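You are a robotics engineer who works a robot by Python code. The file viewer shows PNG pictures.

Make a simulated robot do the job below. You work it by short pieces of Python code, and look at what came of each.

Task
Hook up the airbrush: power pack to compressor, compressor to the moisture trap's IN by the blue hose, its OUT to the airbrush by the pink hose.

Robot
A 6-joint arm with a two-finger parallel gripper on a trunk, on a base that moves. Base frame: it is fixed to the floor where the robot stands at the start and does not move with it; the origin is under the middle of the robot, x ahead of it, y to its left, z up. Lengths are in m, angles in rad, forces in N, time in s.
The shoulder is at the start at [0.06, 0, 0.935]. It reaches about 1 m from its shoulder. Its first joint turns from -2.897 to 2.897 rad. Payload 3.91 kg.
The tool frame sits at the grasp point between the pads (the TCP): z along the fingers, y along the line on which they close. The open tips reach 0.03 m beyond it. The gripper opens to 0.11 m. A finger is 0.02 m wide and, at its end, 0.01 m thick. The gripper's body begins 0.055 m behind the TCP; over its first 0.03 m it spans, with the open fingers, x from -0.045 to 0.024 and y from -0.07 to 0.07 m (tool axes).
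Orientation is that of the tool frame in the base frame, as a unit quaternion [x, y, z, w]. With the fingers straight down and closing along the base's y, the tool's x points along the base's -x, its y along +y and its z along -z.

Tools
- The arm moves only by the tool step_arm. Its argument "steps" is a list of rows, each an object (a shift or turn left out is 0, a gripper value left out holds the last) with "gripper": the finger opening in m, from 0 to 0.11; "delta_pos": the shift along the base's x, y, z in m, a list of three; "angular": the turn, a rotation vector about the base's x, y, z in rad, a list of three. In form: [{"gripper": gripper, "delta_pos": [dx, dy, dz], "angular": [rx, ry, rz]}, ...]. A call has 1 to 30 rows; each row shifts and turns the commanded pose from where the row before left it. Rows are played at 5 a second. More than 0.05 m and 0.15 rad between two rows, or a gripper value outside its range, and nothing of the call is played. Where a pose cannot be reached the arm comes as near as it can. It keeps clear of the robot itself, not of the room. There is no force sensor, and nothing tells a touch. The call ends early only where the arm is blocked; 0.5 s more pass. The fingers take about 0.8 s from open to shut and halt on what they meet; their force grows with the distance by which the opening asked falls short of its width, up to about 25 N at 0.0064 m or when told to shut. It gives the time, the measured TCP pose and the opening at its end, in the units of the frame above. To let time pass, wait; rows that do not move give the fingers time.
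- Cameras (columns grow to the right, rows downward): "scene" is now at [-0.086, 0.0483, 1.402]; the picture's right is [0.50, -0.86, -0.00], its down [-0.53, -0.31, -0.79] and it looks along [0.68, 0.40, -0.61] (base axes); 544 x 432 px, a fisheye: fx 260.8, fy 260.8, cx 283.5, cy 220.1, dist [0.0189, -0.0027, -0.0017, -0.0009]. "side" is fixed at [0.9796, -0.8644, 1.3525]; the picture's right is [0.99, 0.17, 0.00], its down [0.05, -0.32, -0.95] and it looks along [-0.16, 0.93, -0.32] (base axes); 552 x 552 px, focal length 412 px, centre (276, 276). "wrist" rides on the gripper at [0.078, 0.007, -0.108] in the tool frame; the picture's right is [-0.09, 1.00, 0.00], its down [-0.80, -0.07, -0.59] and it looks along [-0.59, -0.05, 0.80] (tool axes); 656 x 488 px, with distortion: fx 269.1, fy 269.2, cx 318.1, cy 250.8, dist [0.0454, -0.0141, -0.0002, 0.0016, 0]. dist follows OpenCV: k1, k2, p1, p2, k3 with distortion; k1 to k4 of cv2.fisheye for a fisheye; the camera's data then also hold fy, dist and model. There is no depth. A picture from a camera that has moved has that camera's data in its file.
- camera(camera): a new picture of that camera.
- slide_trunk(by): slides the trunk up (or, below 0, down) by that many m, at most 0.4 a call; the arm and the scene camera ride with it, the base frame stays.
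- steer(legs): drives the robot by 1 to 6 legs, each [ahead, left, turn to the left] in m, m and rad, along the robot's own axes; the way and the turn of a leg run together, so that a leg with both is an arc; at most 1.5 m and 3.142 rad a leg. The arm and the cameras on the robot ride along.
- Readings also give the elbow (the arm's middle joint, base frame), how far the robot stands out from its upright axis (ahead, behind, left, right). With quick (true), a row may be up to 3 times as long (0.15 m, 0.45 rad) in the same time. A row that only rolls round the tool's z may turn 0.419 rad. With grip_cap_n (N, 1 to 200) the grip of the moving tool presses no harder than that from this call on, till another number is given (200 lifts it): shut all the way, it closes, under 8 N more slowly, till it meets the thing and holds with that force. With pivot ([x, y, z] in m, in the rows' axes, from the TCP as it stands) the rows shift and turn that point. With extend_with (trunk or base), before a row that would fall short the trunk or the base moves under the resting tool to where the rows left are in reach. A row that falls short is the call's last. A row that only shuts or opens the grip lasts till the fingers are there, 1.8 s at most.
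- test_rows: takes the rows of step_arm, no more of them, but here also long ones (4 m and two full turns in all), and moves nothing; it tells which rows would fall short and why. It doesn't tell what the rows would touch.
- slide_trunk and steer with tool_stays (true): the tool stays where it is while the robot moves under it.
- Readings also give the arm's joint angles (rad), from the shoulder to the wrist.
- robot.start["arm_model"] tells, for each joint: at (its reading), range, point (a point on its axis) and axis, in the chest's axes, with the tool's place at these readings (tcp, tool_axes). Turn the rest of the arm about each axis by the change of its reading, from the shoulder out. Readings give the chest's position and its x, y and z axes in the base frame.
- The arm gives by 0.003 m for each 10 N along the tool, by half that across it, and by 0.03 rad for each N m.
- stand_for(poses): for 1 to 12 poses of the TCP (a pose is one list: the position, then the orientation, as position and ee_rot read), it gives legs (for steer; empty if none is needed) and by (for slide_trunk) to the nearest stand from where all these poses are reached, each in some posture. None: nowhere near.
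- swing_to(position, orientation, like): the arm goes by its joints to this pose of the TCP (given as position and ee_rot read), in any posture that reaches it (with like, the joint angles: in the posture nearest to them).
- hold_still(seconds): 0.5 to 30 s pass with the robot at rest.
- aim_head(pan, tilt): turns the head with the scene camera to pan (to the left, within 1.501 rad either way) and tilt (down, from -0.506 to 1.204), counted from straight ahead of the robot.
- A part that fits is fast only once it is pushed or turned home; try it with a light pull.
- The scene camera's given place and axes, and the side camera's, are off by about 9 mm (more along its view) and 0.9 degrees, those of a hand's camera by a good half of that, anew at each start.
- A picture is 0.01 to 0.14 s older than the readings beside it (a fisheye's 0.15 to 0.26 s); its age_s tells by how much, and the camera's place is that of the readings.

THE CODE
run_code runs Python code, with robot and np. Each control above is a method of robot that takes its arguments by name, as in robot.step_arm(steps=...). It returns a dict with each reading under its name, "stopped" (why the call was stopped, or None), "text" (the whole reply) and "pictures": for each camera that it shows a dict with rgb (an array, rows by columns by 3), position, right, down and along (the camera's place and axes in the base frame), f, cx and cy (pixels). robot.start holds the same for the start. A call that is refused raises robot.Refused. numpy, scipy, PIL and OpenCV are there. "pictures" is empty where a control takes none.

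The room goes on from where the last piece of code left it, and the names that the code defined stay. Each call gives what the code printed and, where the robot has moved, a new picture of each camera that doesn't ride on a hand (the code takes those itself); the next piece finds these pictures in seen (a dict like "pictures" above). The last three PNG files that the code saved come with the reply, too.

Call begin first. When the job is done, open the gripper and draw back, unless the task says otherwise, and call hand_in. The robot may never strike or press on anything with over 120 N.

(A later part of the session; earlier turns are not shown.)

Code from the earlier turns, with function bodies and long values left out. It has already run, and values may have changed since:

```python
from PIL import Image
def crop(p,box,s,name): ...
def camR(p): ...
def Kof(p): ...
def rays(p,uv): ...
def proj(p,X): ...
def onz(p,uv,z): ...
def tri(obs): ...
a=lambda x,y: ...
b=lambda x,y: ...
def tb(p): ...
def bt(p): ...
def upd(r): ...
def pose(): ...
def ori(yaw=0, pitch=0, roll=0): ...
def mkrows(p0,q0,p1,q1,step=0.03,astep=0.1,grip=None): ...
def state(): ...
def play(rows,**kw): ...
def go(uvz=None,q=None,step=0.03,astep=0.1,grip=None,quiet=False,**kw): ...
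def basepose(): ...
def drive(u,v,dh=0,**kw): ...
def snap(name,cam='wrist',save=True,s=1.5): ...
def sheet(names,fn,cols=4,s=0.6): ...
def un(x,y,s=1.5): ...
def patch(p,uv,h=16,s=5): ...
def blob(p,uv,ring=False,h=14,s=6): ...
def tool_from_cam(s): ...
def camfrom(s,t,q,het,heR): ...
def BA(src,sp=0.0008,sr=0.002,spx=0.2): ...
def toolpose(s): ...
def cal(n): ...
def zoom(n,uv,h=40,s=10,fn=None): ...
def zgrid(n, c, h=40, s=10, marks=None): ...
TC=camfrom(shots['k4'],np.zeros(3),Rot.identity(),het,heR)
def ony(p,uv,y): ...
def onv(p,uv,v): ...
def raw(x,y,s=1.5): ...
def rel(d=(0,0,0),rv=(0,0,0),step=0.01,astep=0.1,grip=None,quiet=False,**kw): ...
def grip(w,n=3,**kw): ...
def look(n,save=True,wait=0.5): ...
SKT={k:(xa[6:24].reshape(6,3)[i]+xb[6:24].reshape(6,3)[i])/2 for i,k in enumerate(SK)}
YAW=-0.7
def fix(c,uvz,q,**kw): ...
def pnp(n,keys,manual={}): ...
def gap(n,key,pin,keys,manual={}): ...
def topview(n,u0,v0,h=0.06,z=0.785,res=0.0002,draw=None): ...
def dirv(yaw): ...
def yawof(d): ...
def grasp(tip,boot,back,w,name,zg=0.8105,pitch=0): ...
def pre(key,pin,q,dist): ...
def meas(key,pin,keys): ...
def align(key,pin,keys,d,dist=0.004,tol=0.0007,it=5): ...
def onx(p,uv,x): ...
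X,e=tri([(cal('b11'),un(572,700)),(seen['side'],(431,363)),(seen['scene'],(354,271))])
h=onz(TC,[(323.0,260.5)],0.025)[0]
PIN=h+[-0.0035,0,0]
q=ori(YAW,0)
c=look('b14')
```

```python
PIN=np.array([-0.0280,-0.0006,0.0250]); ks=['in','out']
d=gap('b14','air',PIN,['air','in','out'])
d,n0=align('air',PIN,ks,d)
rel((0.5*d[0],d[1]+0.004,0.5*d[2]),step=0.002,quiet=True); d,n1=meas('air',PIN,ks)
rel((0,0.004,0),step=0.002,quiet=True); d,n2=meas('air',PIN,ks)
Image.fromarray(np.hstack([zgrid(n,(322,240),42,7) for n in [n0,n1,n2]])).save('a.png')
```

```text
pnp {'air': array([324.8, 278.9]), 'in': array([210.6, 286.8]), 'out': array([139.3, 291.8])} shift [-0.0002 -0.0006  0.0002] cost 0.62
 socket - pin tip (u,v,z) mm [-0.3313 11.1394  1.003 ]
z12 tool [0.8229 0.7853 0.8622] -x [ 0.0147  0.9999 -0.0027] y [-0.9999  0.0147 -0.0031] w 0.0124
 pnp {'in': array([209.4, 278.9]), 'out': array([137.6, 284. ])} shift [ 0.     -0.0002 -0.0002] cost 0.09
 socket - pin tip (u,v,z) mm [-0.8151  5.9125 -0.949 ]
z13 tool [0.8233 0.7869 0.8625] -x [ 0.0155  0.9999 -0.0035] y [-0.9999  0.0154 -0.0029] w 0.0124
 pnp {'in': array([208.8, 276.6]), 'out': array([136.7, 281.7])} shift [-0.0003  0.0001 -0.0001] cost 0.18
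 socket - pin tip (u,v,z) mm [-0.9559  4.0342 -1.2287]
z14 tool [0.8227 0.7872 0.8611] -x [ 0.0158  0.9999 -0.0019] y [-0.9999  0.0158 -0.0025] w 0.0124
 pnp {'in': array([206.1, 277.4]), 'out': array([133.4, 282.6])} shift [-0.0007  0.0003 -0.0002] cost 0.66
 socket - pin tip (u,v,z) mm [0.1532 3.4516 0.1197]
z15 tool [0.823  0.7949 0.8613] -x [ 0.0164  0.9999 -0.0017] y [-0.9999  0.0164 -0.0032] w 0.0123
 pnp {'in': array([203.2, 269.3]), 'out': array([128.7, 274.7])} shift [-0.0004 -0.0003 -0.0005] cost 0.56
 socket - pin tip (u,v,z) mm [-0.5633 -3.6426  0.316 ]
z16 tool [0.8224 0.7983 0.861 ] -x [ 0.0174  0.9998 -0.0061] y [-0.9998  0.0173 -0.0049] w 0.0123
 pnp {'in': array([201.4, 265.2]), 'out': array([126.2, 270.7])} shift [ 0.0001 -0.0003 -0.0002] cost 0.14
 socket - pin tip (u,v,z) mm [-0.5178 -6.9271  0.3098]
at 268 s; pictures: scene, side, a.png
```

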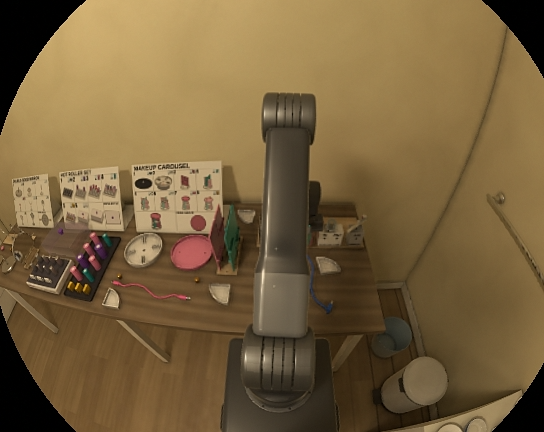

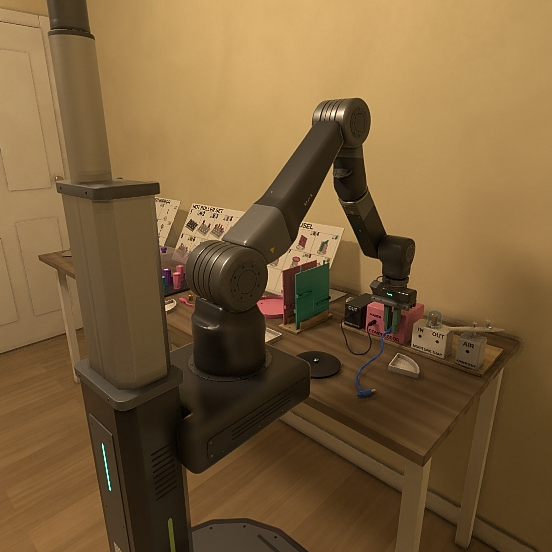

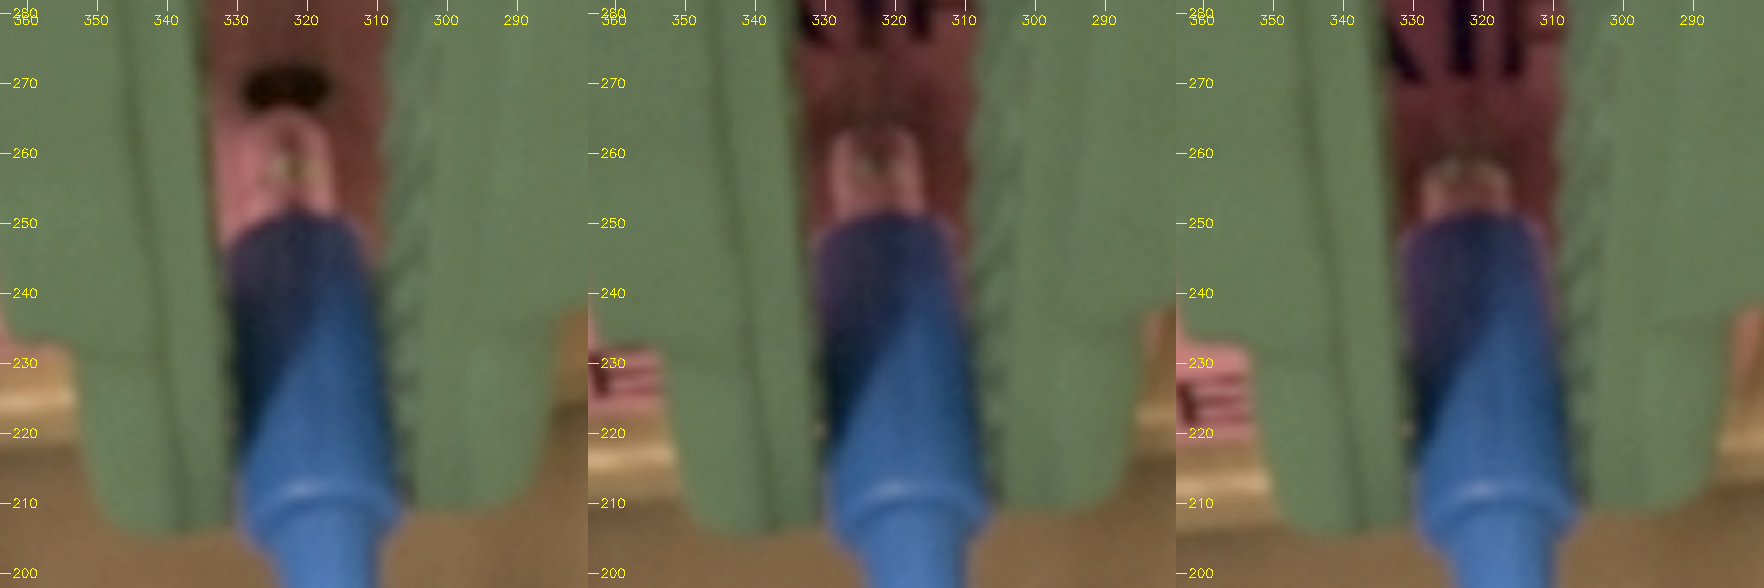

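```python
ns=[]
for s in (0.004,0.004,0.003,0.003):
    rel((0,s,0),step=0.002,quiet=True); d,n=meas('air',PIN,ks); ns.append(n)
Image.fromarray(np.hstack([zgrid(n,(322,235),44,5) for n in ns])).save('a.png')
```

```text
z17 tool [0.8226 0.8011 0.8611] -x [ 0.0188  0.9998 -0.0099] y [-0.9998  0.0188 -0.0042] w 0.0123
 pnp {'in': array([200.1, 262.2]), 'out': array([124.4, 267.9])} shift [ 0.0001 -0.0004 -0.0001] cost 0.29
 socket - pin tip (u,v,z) mm [-0.6483 -9.4738  0.3624]
z18 tool [0.8227 0.8026 0.8614] -x [ 0.0198  0.9997 -0.0169] y [-0.9998  0.0197 -0.007 ] w 0.0123
 pnp {'in': array([199.2, 260.4]), 'out': array([123.4, 266.1])} shift [-0.0002 -0.0004 -0.0004] cost 0.37
 socket - pin tip (u,v,z) mm [ -0.535  -10.8669   0.4437]
z19 tool [0.8232 0.8058 0.8618] -x [ 0.0209  0.9997 -0.0158] y [-0.9997  0.0208 -0.0082] w 0.0123
 pnp {'in': array([197. , 255.3]), 'out': array([120.2, 261. ])} shift [-0.0008  0.0002 -0.0006] cost 0.93
 socket - pin tip (u,v,z) mm [ -0.4828 -14.6823   0.2515]
z20 tool [0.8226 0.8064 0.8619] -x [ 0.0218  0.9995 -0.021 ] y [-0.9997  0.0216 -0.0083] w 0.0123
 pnp {'in': array([196.9, 255.1]), 'out': array([120.1, 260.9])} shift [-0.0003 -0.0001 -0.0006] cost 0.64
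 socket - pin tip (u,v,z) mm [ -0.3954 -14.8361   0.2695]
at 273 s; pictures: scene, side, a.png
```

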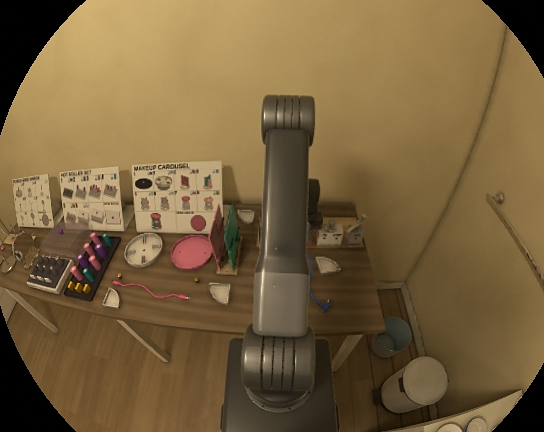

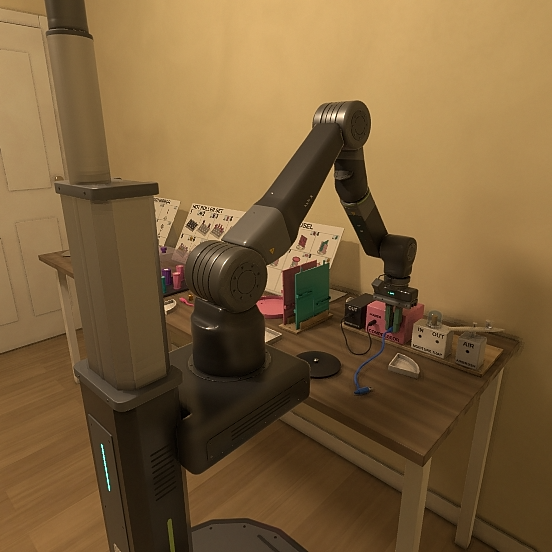

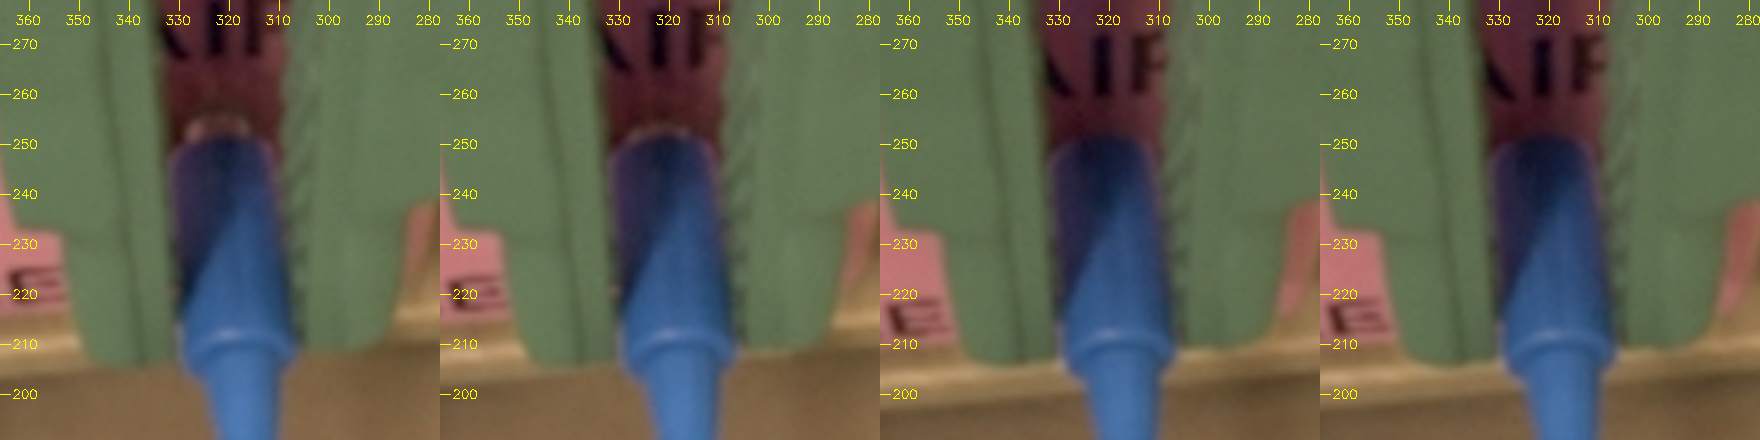

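```python
def finish(key,pin,ks,over):
    rel((0,0.002,0),step=0.002,quiet=True); meas(key,pin,ks)
    rel((0,-(over+0.002+0.0025),0),step=0.002,quiet=True); meas(key,pin,ks)
    rel((0,0.0075,0),step=0.002,quiet=True); meas(key,pin,ks)
    rel((0,-0.0045,0),step=0.002)
finish('air',PIN,ks,0.0065)
grip(0.028)
rel((0,-0.01,0.045),step=0.008)
look('b15')
go([0.88,0.66,0.93],ori(0,0),grip=0.05)
go([0.88,0.57,0.89],ori(0,0))
c=look('b16')
Image.fromarray(topview('b16',0.88,0.58,0.075,0.7865,0.00025)).save('a.png')
```

```text
z21 tool [0.8231 0.8069 0.8614] -x [ 0.0208  0.9994 -0.0261] y [-0.9998  0.0206 -0.0081] w 0.0123
 pnp {'in': array([196.3, 254.7]), 'out': array([119.2, 260.5])} shift [-0.0007  0.0001 -0.0005] cost 0.64
 socket - pin tip (u,v,z) mm [ -0.5528 -15.4544   0.8493]
z22 tool [0.8228 0.8063 0.8607] -x [0.0192 0.9998 0.002 ] y [-0.9998  0.0192 -0.0066] w 0.0123
 pnp {'in': array([196.2, 254.9]), 'out': array([118.9, 260.7])} shift [-0.0003 -0.0001 -0.0004] cost 0.3
 socket - pin tip (u,v,z) mm [ -0.5898 -15.3804   0.6327]
z23 tool [0.8221 0.8069 0.8617] -x [ 0.0211  0.9996 -0.0185] y [-0.9998  0.0209 -0.0067] w 0.0123
 pnp {'in': array([196.3, 254.8]), 'out': array([119.1, 260.6])} shift [ 0.0001 -0.0003 -0.0006] cost 0.72
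 socket - pin tip (u,v,z) mm [ -0.2706 -15.2616   0.3859]
t 277.8 uvz [0.8229 0.8062 0.8614] w 0.0123 -x [ 0.0192  0.9997 -0.0117] z [ 0.0049 -0.0118 -0.9999] J [0.052, 1.009, 0.0, 1.447, -0.012, 0.695, -0.021] stop None
t 279.1 uvz [0.822  0.8071 0.8592] w 0.0282 -x [ 0.0165  0.9999 -0.0035] z [-0.0019 -0.0035 -1.    ] J [0.052, 1.009, 0.0, 1.447, -0.002, 0.688, -0.035] stop None
t 280.7 uvz [0.8215 0.7998 0.9064] w 0.0282 -x [ 0.0165  0.9999 -0.0035] z [-0.0019 -0.0035 -1.    ] J [0.056, 0.908, 0.0, 1.482, -0.002, 0.754, -0.037] stop None
b15 tool [0.8214 0.7992 0.9066] -x [ 0.0161  0.9999 -0.0035] y [-0.9999  0.0161 -0.    ] w 0.0282
t 282.9 uvz [0.8794 0.6584 0.9307] w 0.0501 -x [-0.0032  1.      0.0088] z [ 0.0047  0.0088 -1.    ] J [0.22, 0.703, 0.0, 1.862, -0.009, 0.567, -0.211] stop None
t 284.9 uvz [0.8816 0.5681 0.8884] w 0.0501 -x [-0.0014  1.     -0.0061] z [-0.0056 -0.0061 -1.    ] J [0.293, 0.756, 0.0, 2.087, 0.007, 0.304, -0.298] stop None
b16 tool [0.8818 0.568  0.8882] -x [-0.0016  1.     -0.007 ] y [-1.     -0.0016  0.0044] w 0.0501
at 285 s; pictures: scene, side, b15.png, b16.png, a.png
```

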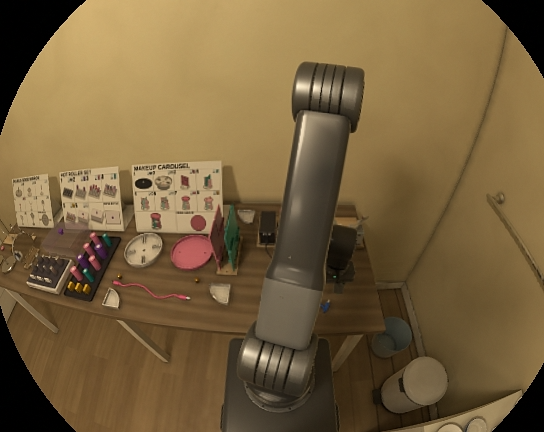

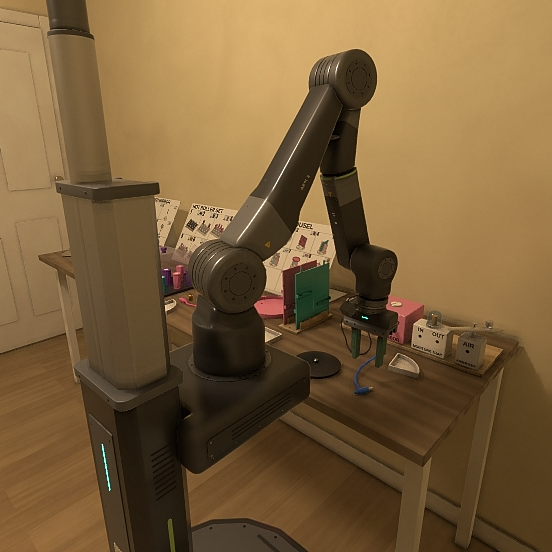

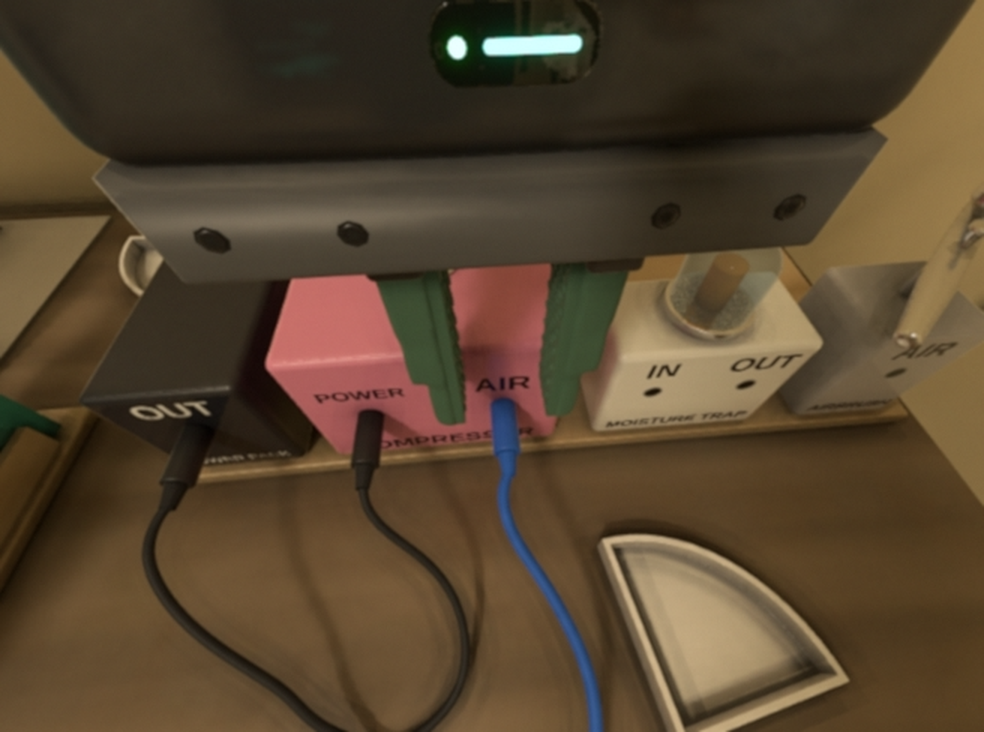

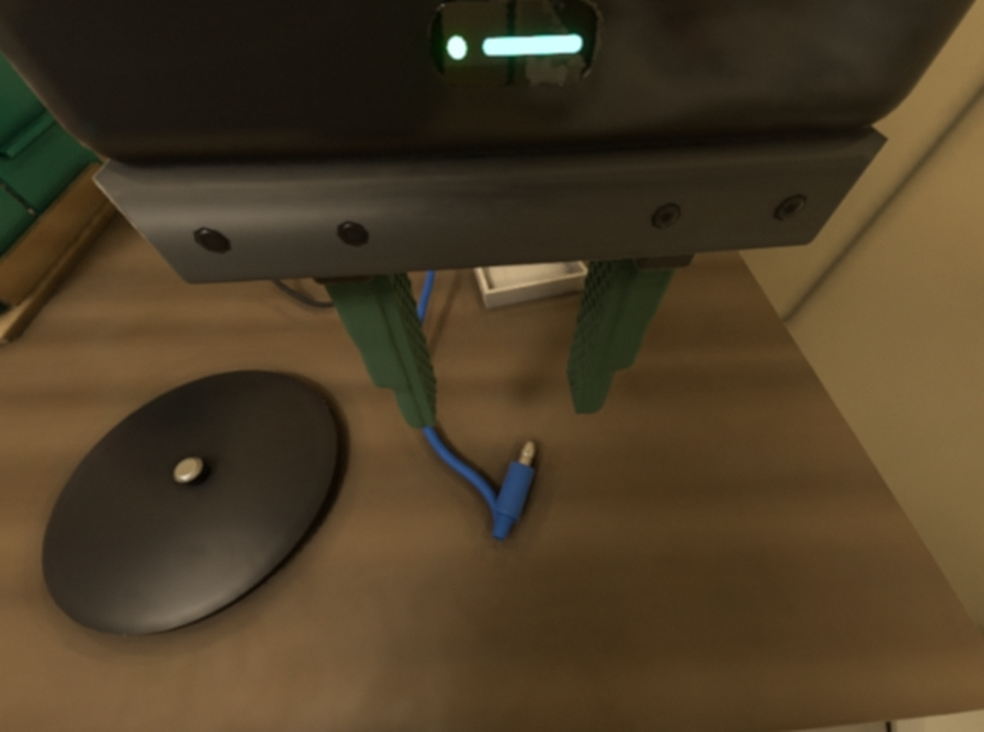

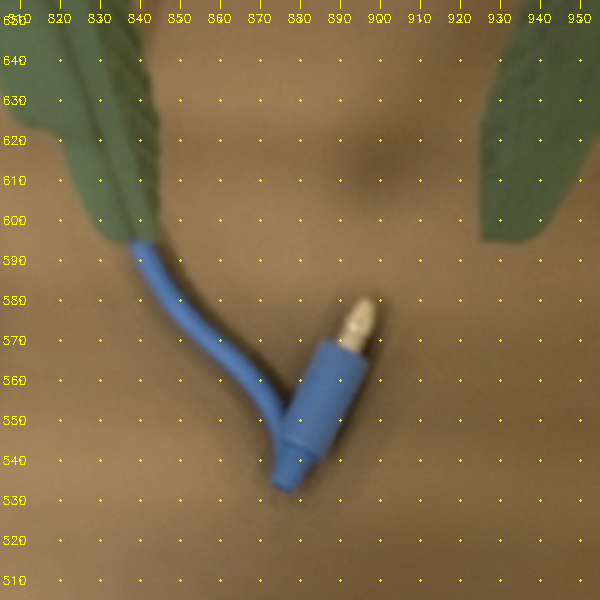

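```python
go([0.88,0.66,0.95],ori(0,0))
drive(0.76,0.13)
go([0.895,0.585,0.86],ori(-24,0),grip=0.015)
c=look('b17',save=False)
Image.fromarray(np.hstack([topview('b16',0.88,0.565,0.05,0.7865),topview('b17',0.88,0.565,0.05,0.7865)])).save('a.png')
```

```text
t 286.7 uvz [0.8801 0.6596 0.9482] w 0.0501 -x [-0.0014  1.      0.0016] z [ 0.0054  0.0016 -1.    ] J [0.218, 0.665, 0.0, 1.847, -0.009, 0.627, -0.209] stop None
base (array([0.7608, 0.1321]), 0.007000000000000006) None [0.504, 0.28, 0.28, 0.28]
t 289.4 uvz [0.8939 0.5856 0.8618] w 0.0151 -x [0.4052 0.9142 0.0008] z [ 0.0043 -0.0011 -1.    ] J [0.176, 0.888, 0.0, 1.819, -0.01, 0.435, 0.255] stop None
b17 tool [0.8952 0.5849 0.8619] -x [ 0.4044  0.9146 -0.0002] y [-0.9146  0.4044 -0.0038] w 0.0151
at 290 s; pictures: scene, side, a.png
```

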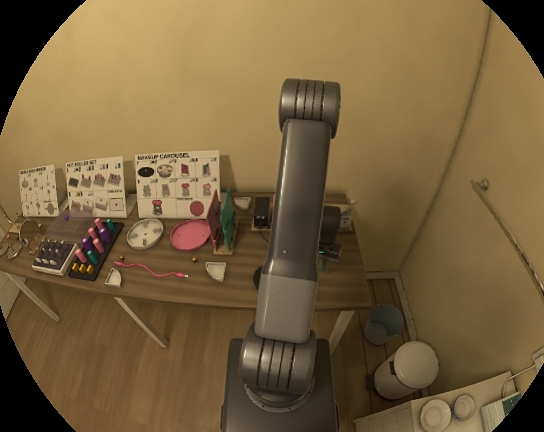

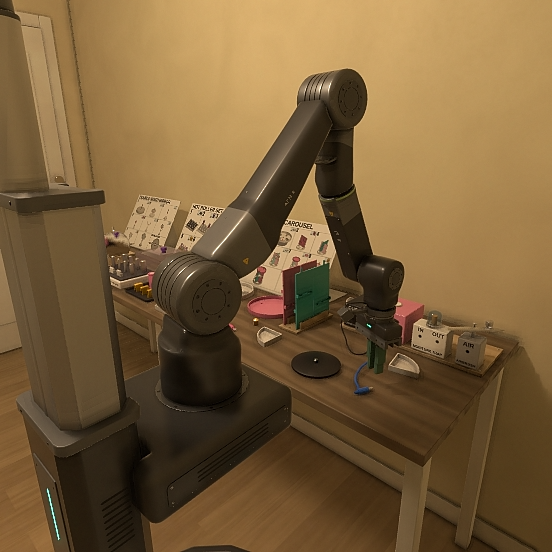

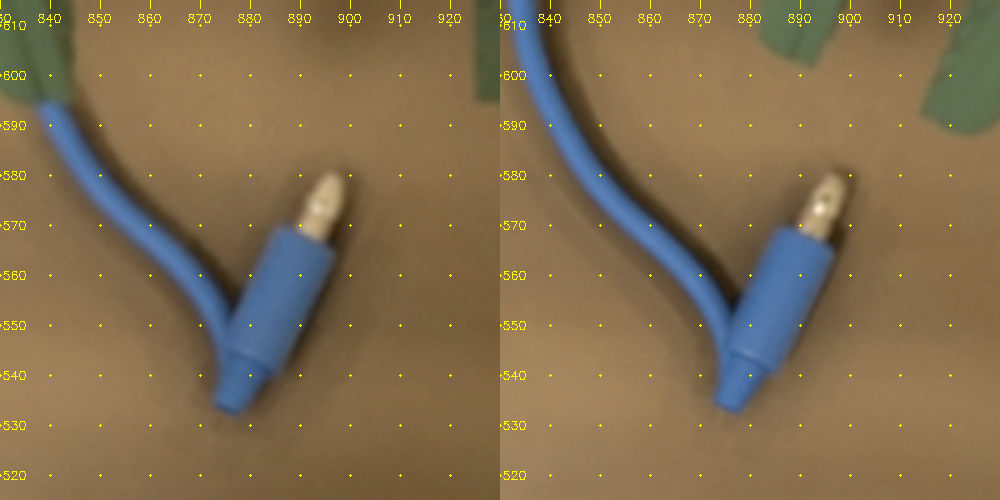

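```python
def swing(tip,boot,deg,name,w=0.015,back=0.001):
    grasp(tip,boot,back,w,name,zg=0.8115)
    grip(0.0,grip_cap_n=8)
    p,_=pose(); pv=tb(np.r_[boot,0]); pv[2]=p[2]
    rel((0,0,0.001),quiet=True)
    rel((0,0,0),(0,0,deg),astep=0.07,pivot=(pv-p).tolist())
    grip(w,grip_cap_n=200)
    rel((0,0,0.04),step=0.01,quiet=True)
    grip(0.04,n=1)
    return look(name+'e')
c=swing((0.897,0.5803),(0.8755,0.533),-60,'sw')
Image.fromarray(topview('swe',0.895,0.545,0.06,0.7865)).save('a.png')
```

```text
yaw -24.443954780416608 ctr [0.8966 0.5794 0.    ]
swa tool [0.8979 0.5787 0.8318] -x [ 0.4197  0.9076 -0.0054] y [-0.9076  0.4197  0.0045] w 0.0151
fix [-0.0013  0.0007 -0.0123] [ 0.1747 -0.3643  0.3733]
swb tool [0.8979 0.5788 0.819 ] -x [0.412  0.9112 0.0041] y [-0.9112  0.4121 -0.0003] w 0.0151
swc tool [0.8981 0.579  0.8118] -x [0.4112 0.9115 0.0041] y [-0.9115  0.4112 -0.0004] w 0.0151
t 295.6 uvz [0.8964 0.5781 0.8111] w 0.0063 -x [0.4109 0.9117 0.0019] z [ 0.0013  0.0015 -1.    ] J [0.185, 1.012, 0.0, 1.81, -0.003, 0.316, 0.246] stop None
t 299.7 uvz [0.923  0.5385 0.8117] w 0.0063 -x [0.9955 0.095  0.0073] z [ 0.0076 -0.0037 -1.    ] J [0.272, 1.002, 0.0, 1.892, -0.028, 0.246, 1.236] stop None
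t 300.8 uvz [0.923  0.5391 0.8109] w 0.0151 -x [0.9948 0.1013 0.0058] z [ 0.0064 -0.0062 -1.    ] J [0.271, 1.004, 0.0, 1.888, -0.026, 0.251, 1.229] stop None
t 302.8 uvz [0.9237 0.5376 0.8532] w 0.0401 -x [0.9948 0.1013 0.0058] z [ 0.0064 -0.0062 -1.    ] J [0.272, 0.892, 0.0, 1.911, -0.019, 0.342, 1.22] stop None
swe tool [0.9248 0.5378 0.854 ] -x [0.9949 0.1005 0.0037] y [-0.1005  0.9949 -0.0048] w 0.0401
at 303 s; pictures: scene, side, swe.png, a.png
```

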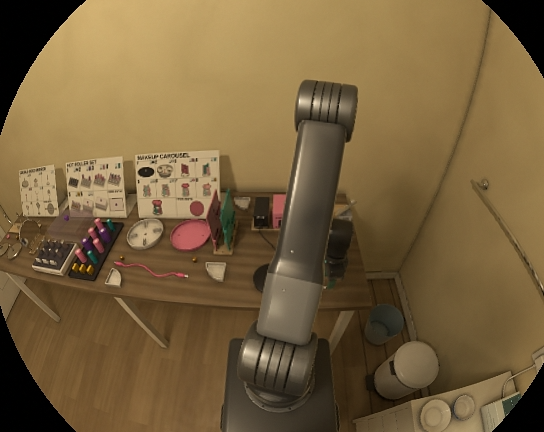

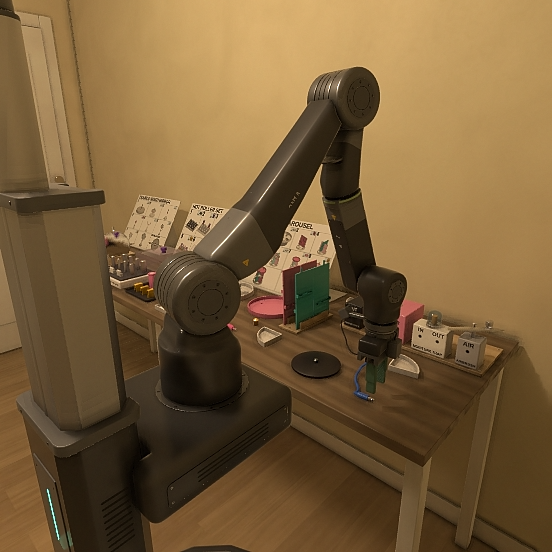

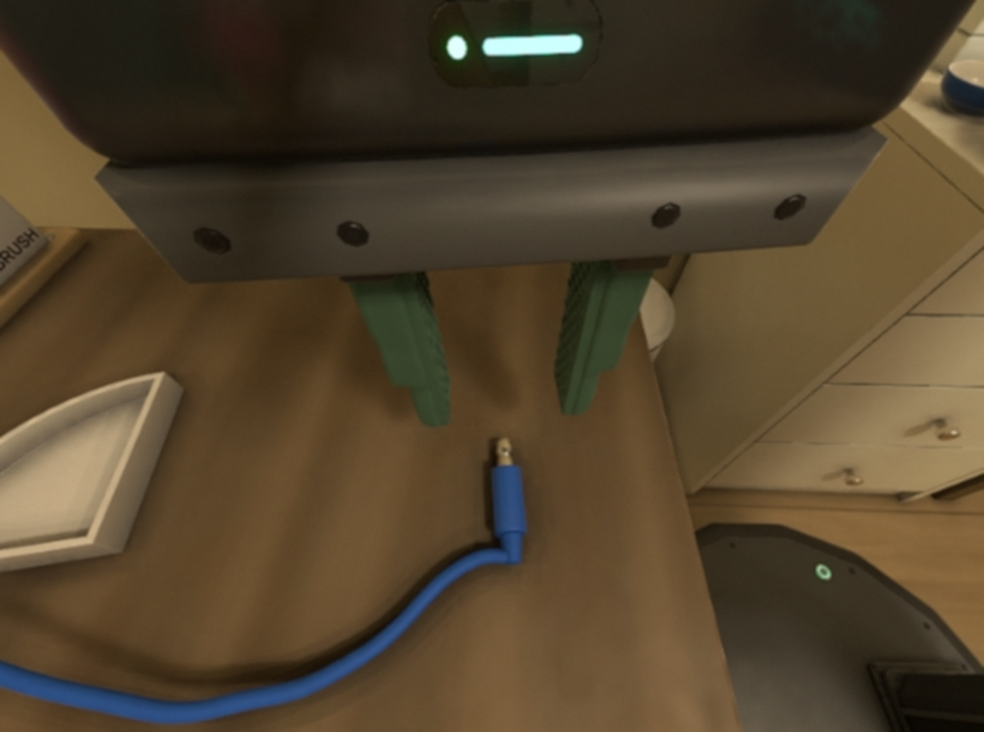

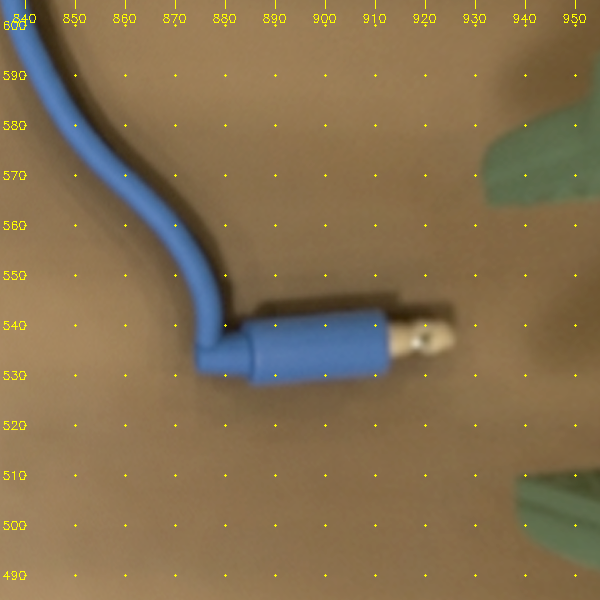

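```python
r=upd(robot.slide_trunk(by=-0.12,tool_stays=True)); state(); print(r['chest position'],r['stands out'])
def pgrasp(tip,boot,pitch,w,name,ahead=0.018):
    th=np.radians(pitch); back=ahead+0.01*np.cos(th)+0.03*np.sin(th); zg=0.7802+0.03*np.cos(th)+0.01*np.sin(th)
    return grasp(tip,boot,back,w,name,zg=zg,pitch=pitch)
c=pgrasp((0.9258,0.5378),(0.8745,0.5333),20,0.023,'q'); state()
grip(0.0,grip_cap_n=8); grip(0.0,grip_cap_n=200)
c=look('qd')
Image.fromarray(np.hstack([zgrid('qc',(322,225),55,7),zgrid('qd',(322,225),55,7)])).save('a.png')
```

```text
t 305.8 uvz [0.9235 0.5381 0.8533] w 0.0401 -x [0.9948 0.1013 0.0058] z [ 0.0064 -0.0062 -1.    ] J [0.271, 0.579, 0.0, 1.895, -0.01, 0.668, 1.21] stop None
[0.709, -0.3043, 0.9845] [0.479, 0.28, 0.28, 0.28]
yaw -84.98688624496424 ctr [0.8883 0.5345 0.    ]
qa tool [0.8883 0.5346 0.8329] -x [0.9366 0.0776 0.3416] y [-0.0852  0.9963  0.007 ] w 0.0231
fix [ 0.     -0.0001 -0.013 ] [-0.4001 -0.0605  0.1276]
qb tool [0.8889 0.5337 0.8196] -x [0.9362 0.0877 0.3402] y [-0.0929  0.9957 -0.0011] w 0.0231
qc tool [0.8895 0.5348 0.8127] -x [0.9348 0.0851 0.345 ] y [-0.0909  0.9959  0.0006] w 0.023
t 310.5 uvz [0.8876 0.5344 0.8118] w 0.023 -x [0.9356 0.0858 0.3424] z [ 0.3408  0.0331 -0.9395] J [0.077, 0.688, 0.0, 2.171, -1.026, 0.408, 2.382] stop None
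t 312.6 uvz [0.8893 0.5363 0.8114] w 0.0128 -x [0.935  0.0857 0.3442] z [ 0.3426  0.0337 -0.9389] J [0.077, 0.688, 0.0, 2.173, -1.031, 0.408, 2.388] stop None
t 313.8 uvz [0.8892 0.5361 0.8114] w 0.0121 -x [0.9345 0.0843 0.3458] z [ 0.3447  0.0277 -0.9383] J [0.073, 0.689, 0.0, 2.168, -1.009, 0.414, 2.37] stop None
qd tool [0.8883 0.5358 0.8116] -x [0.9356 0.0844 0.3429] y [-0.0886  0.9961 -0.0033] w 0.0121
at 314 s; pictures: scene, side, qd.png, a.png
```

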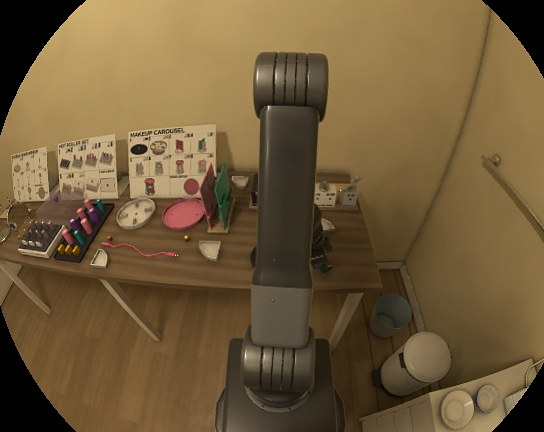

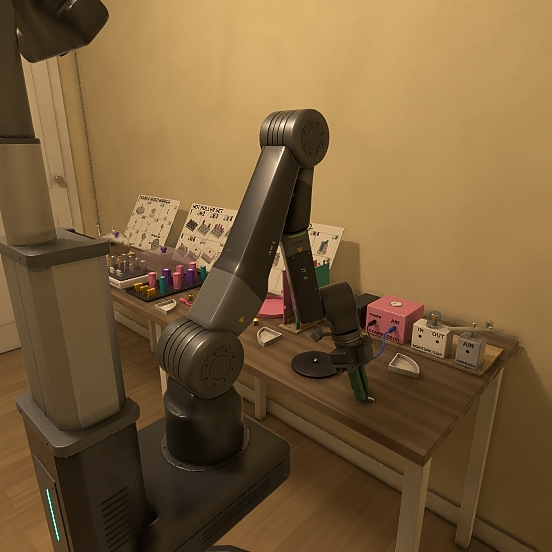

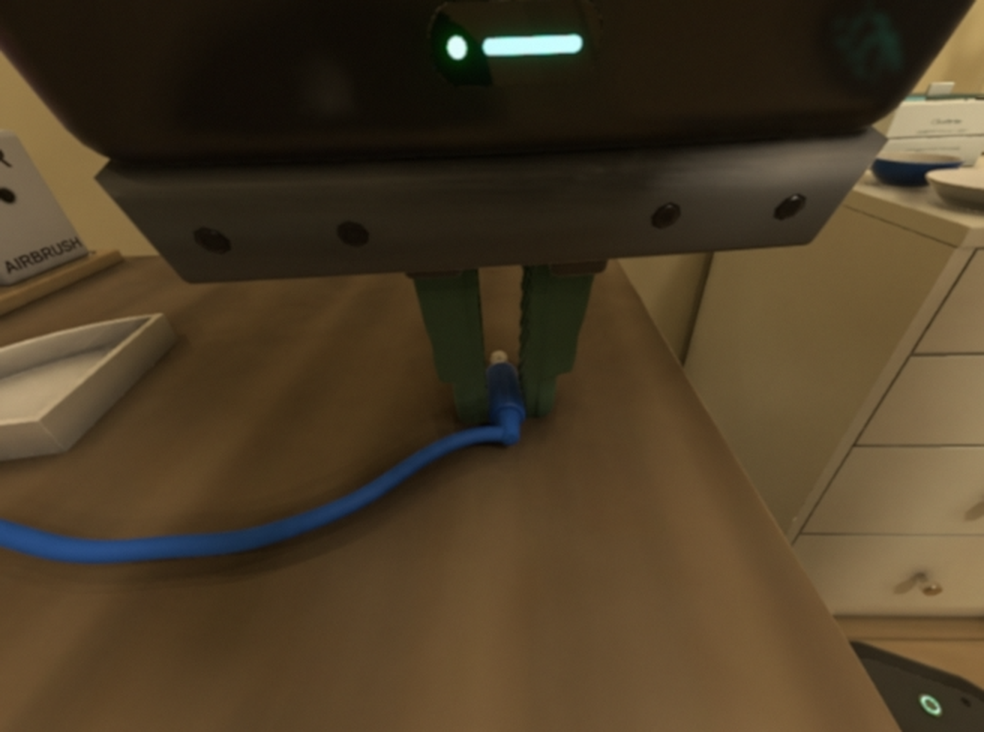

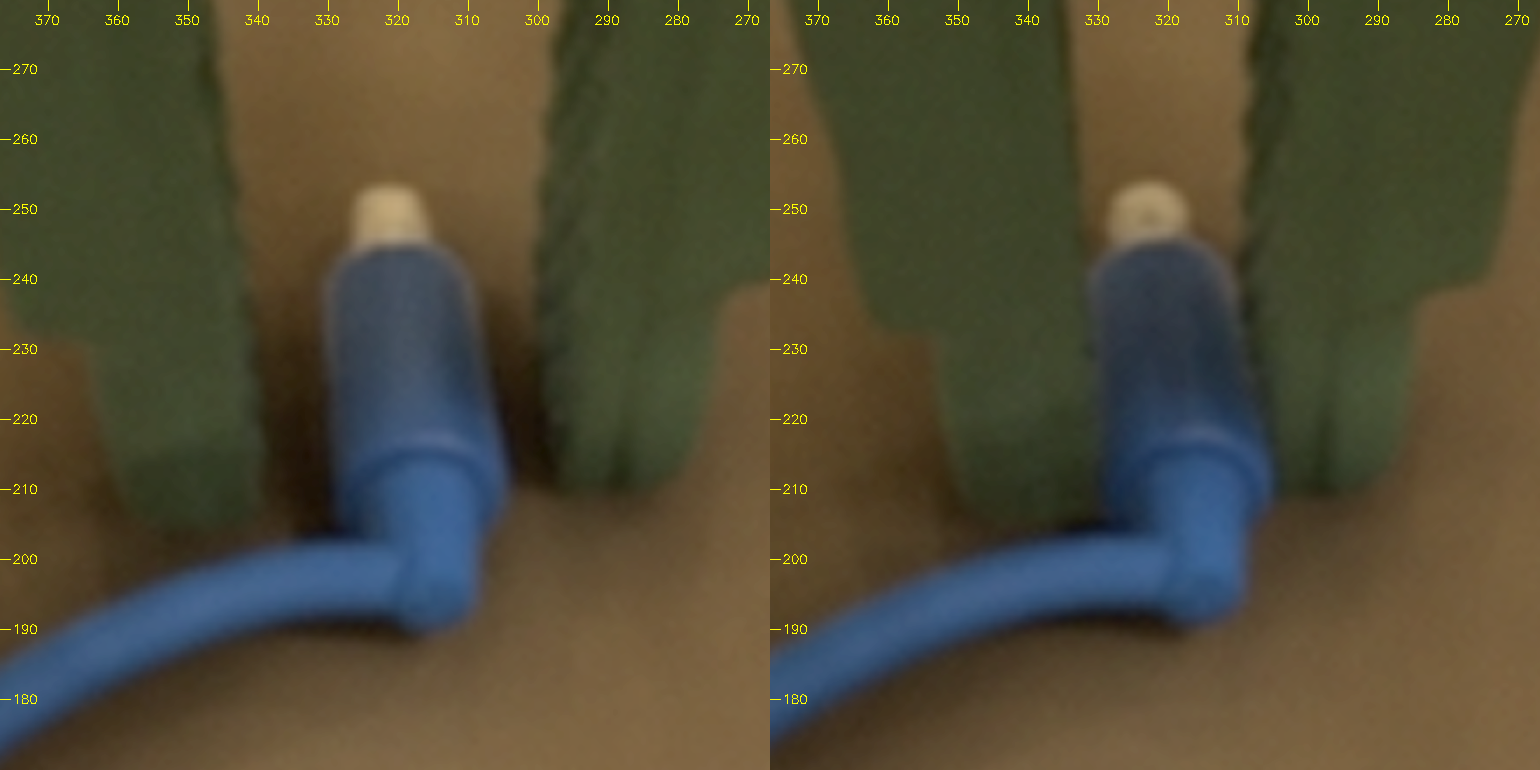

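```python
def pinfrom(n,uv,zax,r=0.0035):
    c=cal(n); X=onz(c,uv,zax+0.0019)[0]; ax=-c['Q'].as_matrix()[:,0].copy(); ax[2]=0; ax/=np.linalg.norm(ax)
    return c['Q'].inv().apply(X+r*ax-c['t'])
PIN=pinfrom('qd',(322.5,248.5),0.7865); print(PIN)
rel((0,0.005,0.025),step=0.01)
go([0.90,0.60,0.93],ori(-60,20),step=0.012,astep=0.06)
go([0.905,0.67,0.94],ori(0,20),step=0.012,astep=0.06)
look('q1')
q=ori(YAW,20)
go(pre('in',PIN,q,0.03)+[0,0,0.015],q,step=0.012)
c=look('q2')
```

```text
[-0.024  -0.0001  0.0334]
t 315.3 uvz [0.8874 0.5392 0.8353] w 0.0121 -x [0.9357 0.0869 0.342 ] z [ 0.341   0.0269 -0.9397] J [0.045, 0.625, 0.0, 2.133, -0.824, 0.482, 2.194] stop None
t 317.7 uvz [0.9018 0.5997 0.9301] w 0.0121 -x [0.815  0.4672 0.3429] z [ 0.2965  0.1723 -0.9394] J [0.066, 0.443, 0.0, 1.929, -0.506, 0.632, 1.377] stop None
t 321.7 uvz [0.9042 0.6722 0.9378] w 0.0121 -x [0.0022 0.9384 0.3454] z [-0.0006  0.3454 -0.9384] J [0.194, 0.51, 0.0, 1.67, 0.11, 0.618, -0.269] stop None
q1 tool [0.9038 0.6722 0.9382] -x [0.0006 0.9391 0.3435] y [-1.      0.0016 -0.0025] w 0.0121
t 324.4 uvz [0.8988 0.7527 0.8747] w 0.0121 -x [0.0074 0.9409 0.3385] z [ 0.001   0.3385 -0.941 ] J [0.15, 0.749, 0.0, 1.487, 0.087, 0.564, -0.202] stop None
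q2 tool [0.898  0.7522 0.8745] -x [0.0088 0.9412 0.3378] y [-1.      0.0093  0.    ] w 0.0121
at 325 s; pictures: scene, side, q1.png, q2.png
```

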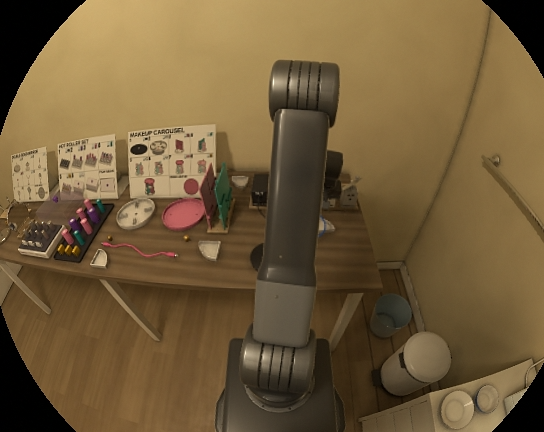

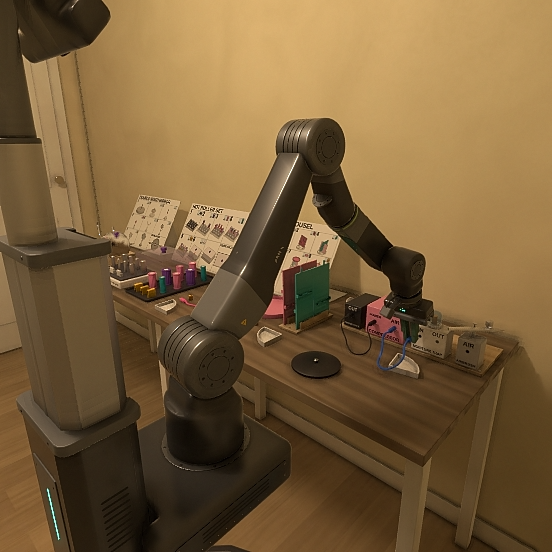

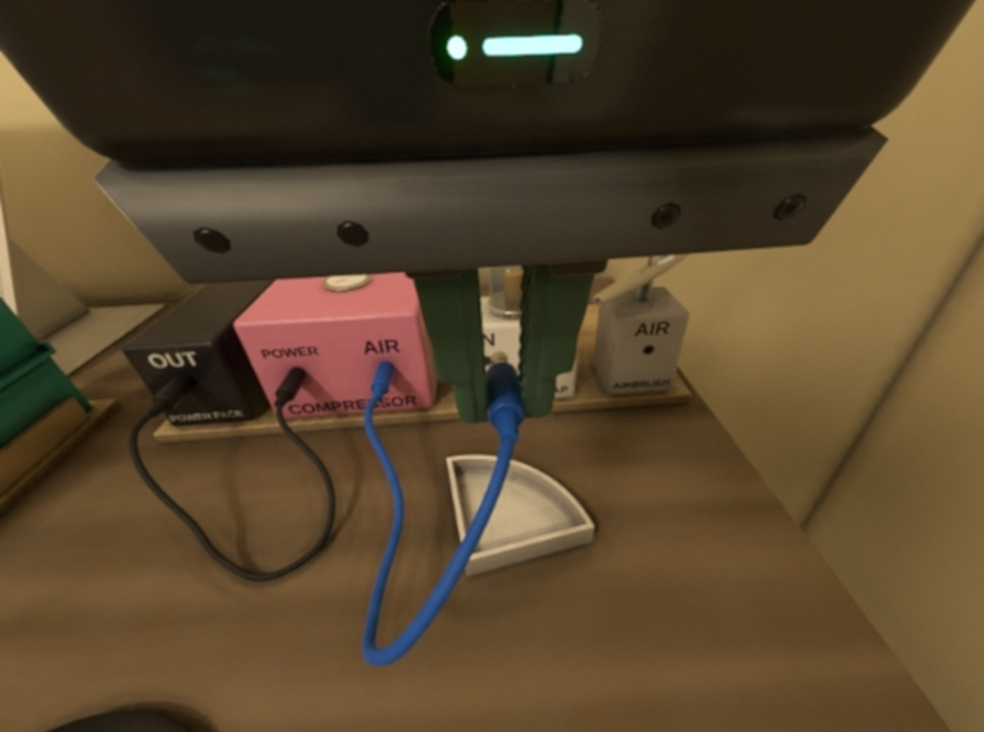

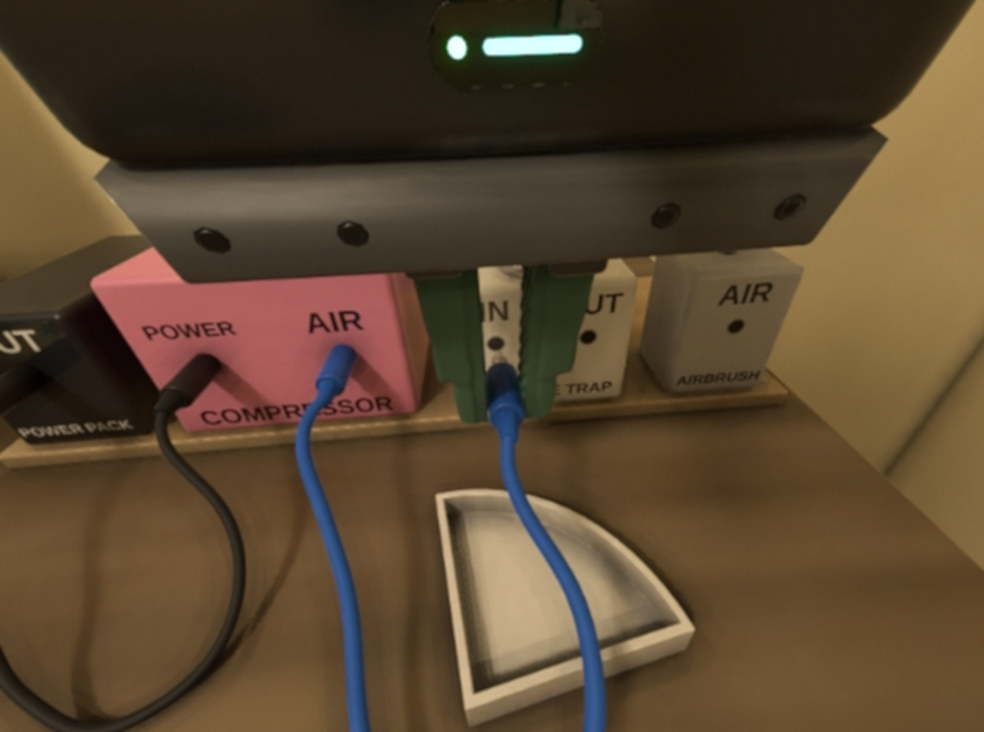

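```python
fix(c,pre('in',PIN,q,0.012),q,step=0.005)
c=look('q3'); ks=['out','ab']; d=gap('q3','in',PIN,['in','out','ab'])
Image.fromarray(np.hstack([zgrid('q3',(322,235),50,7,proj(c,[SKT['in'],c['t']+c['Q'].apply(PIN)])),zgrid('qd',(322,235),50,7)])).save('a.png')
```

```text
fix [ 0.0009  0.0196 -0.0154] [ 0.2578 -0.0051 -0.1663]
t 326.3 uvz [0.8983 0.7734 0.86  ] w 0.0121 -x [0.0104 0.9375 0.3479] z [ 0.0046  0.3478 -0.9375] J [0.145, 0.803, 0.0, 1.433, 0.087, 0.555, -0.197] stop None
q3 tool [0.8979 0.7722 0.8591] -x [0.0084 0.9381 0.3464] y [-1.      0.0086  0.001 ] w 0.0121
 pnp {'in': array([322.4, 259.6]), 'out': array([253. , 264.6]), 'ab': array([141.1, 272.7])} shift [0.0001 0.0004 0.0005] cost 1.08
 socket - pin tip (u,v,z) mm [ 1.0951 11.0379 -0.6783]
at 327 s; pictures: scene, side, q3.png, a.png
```

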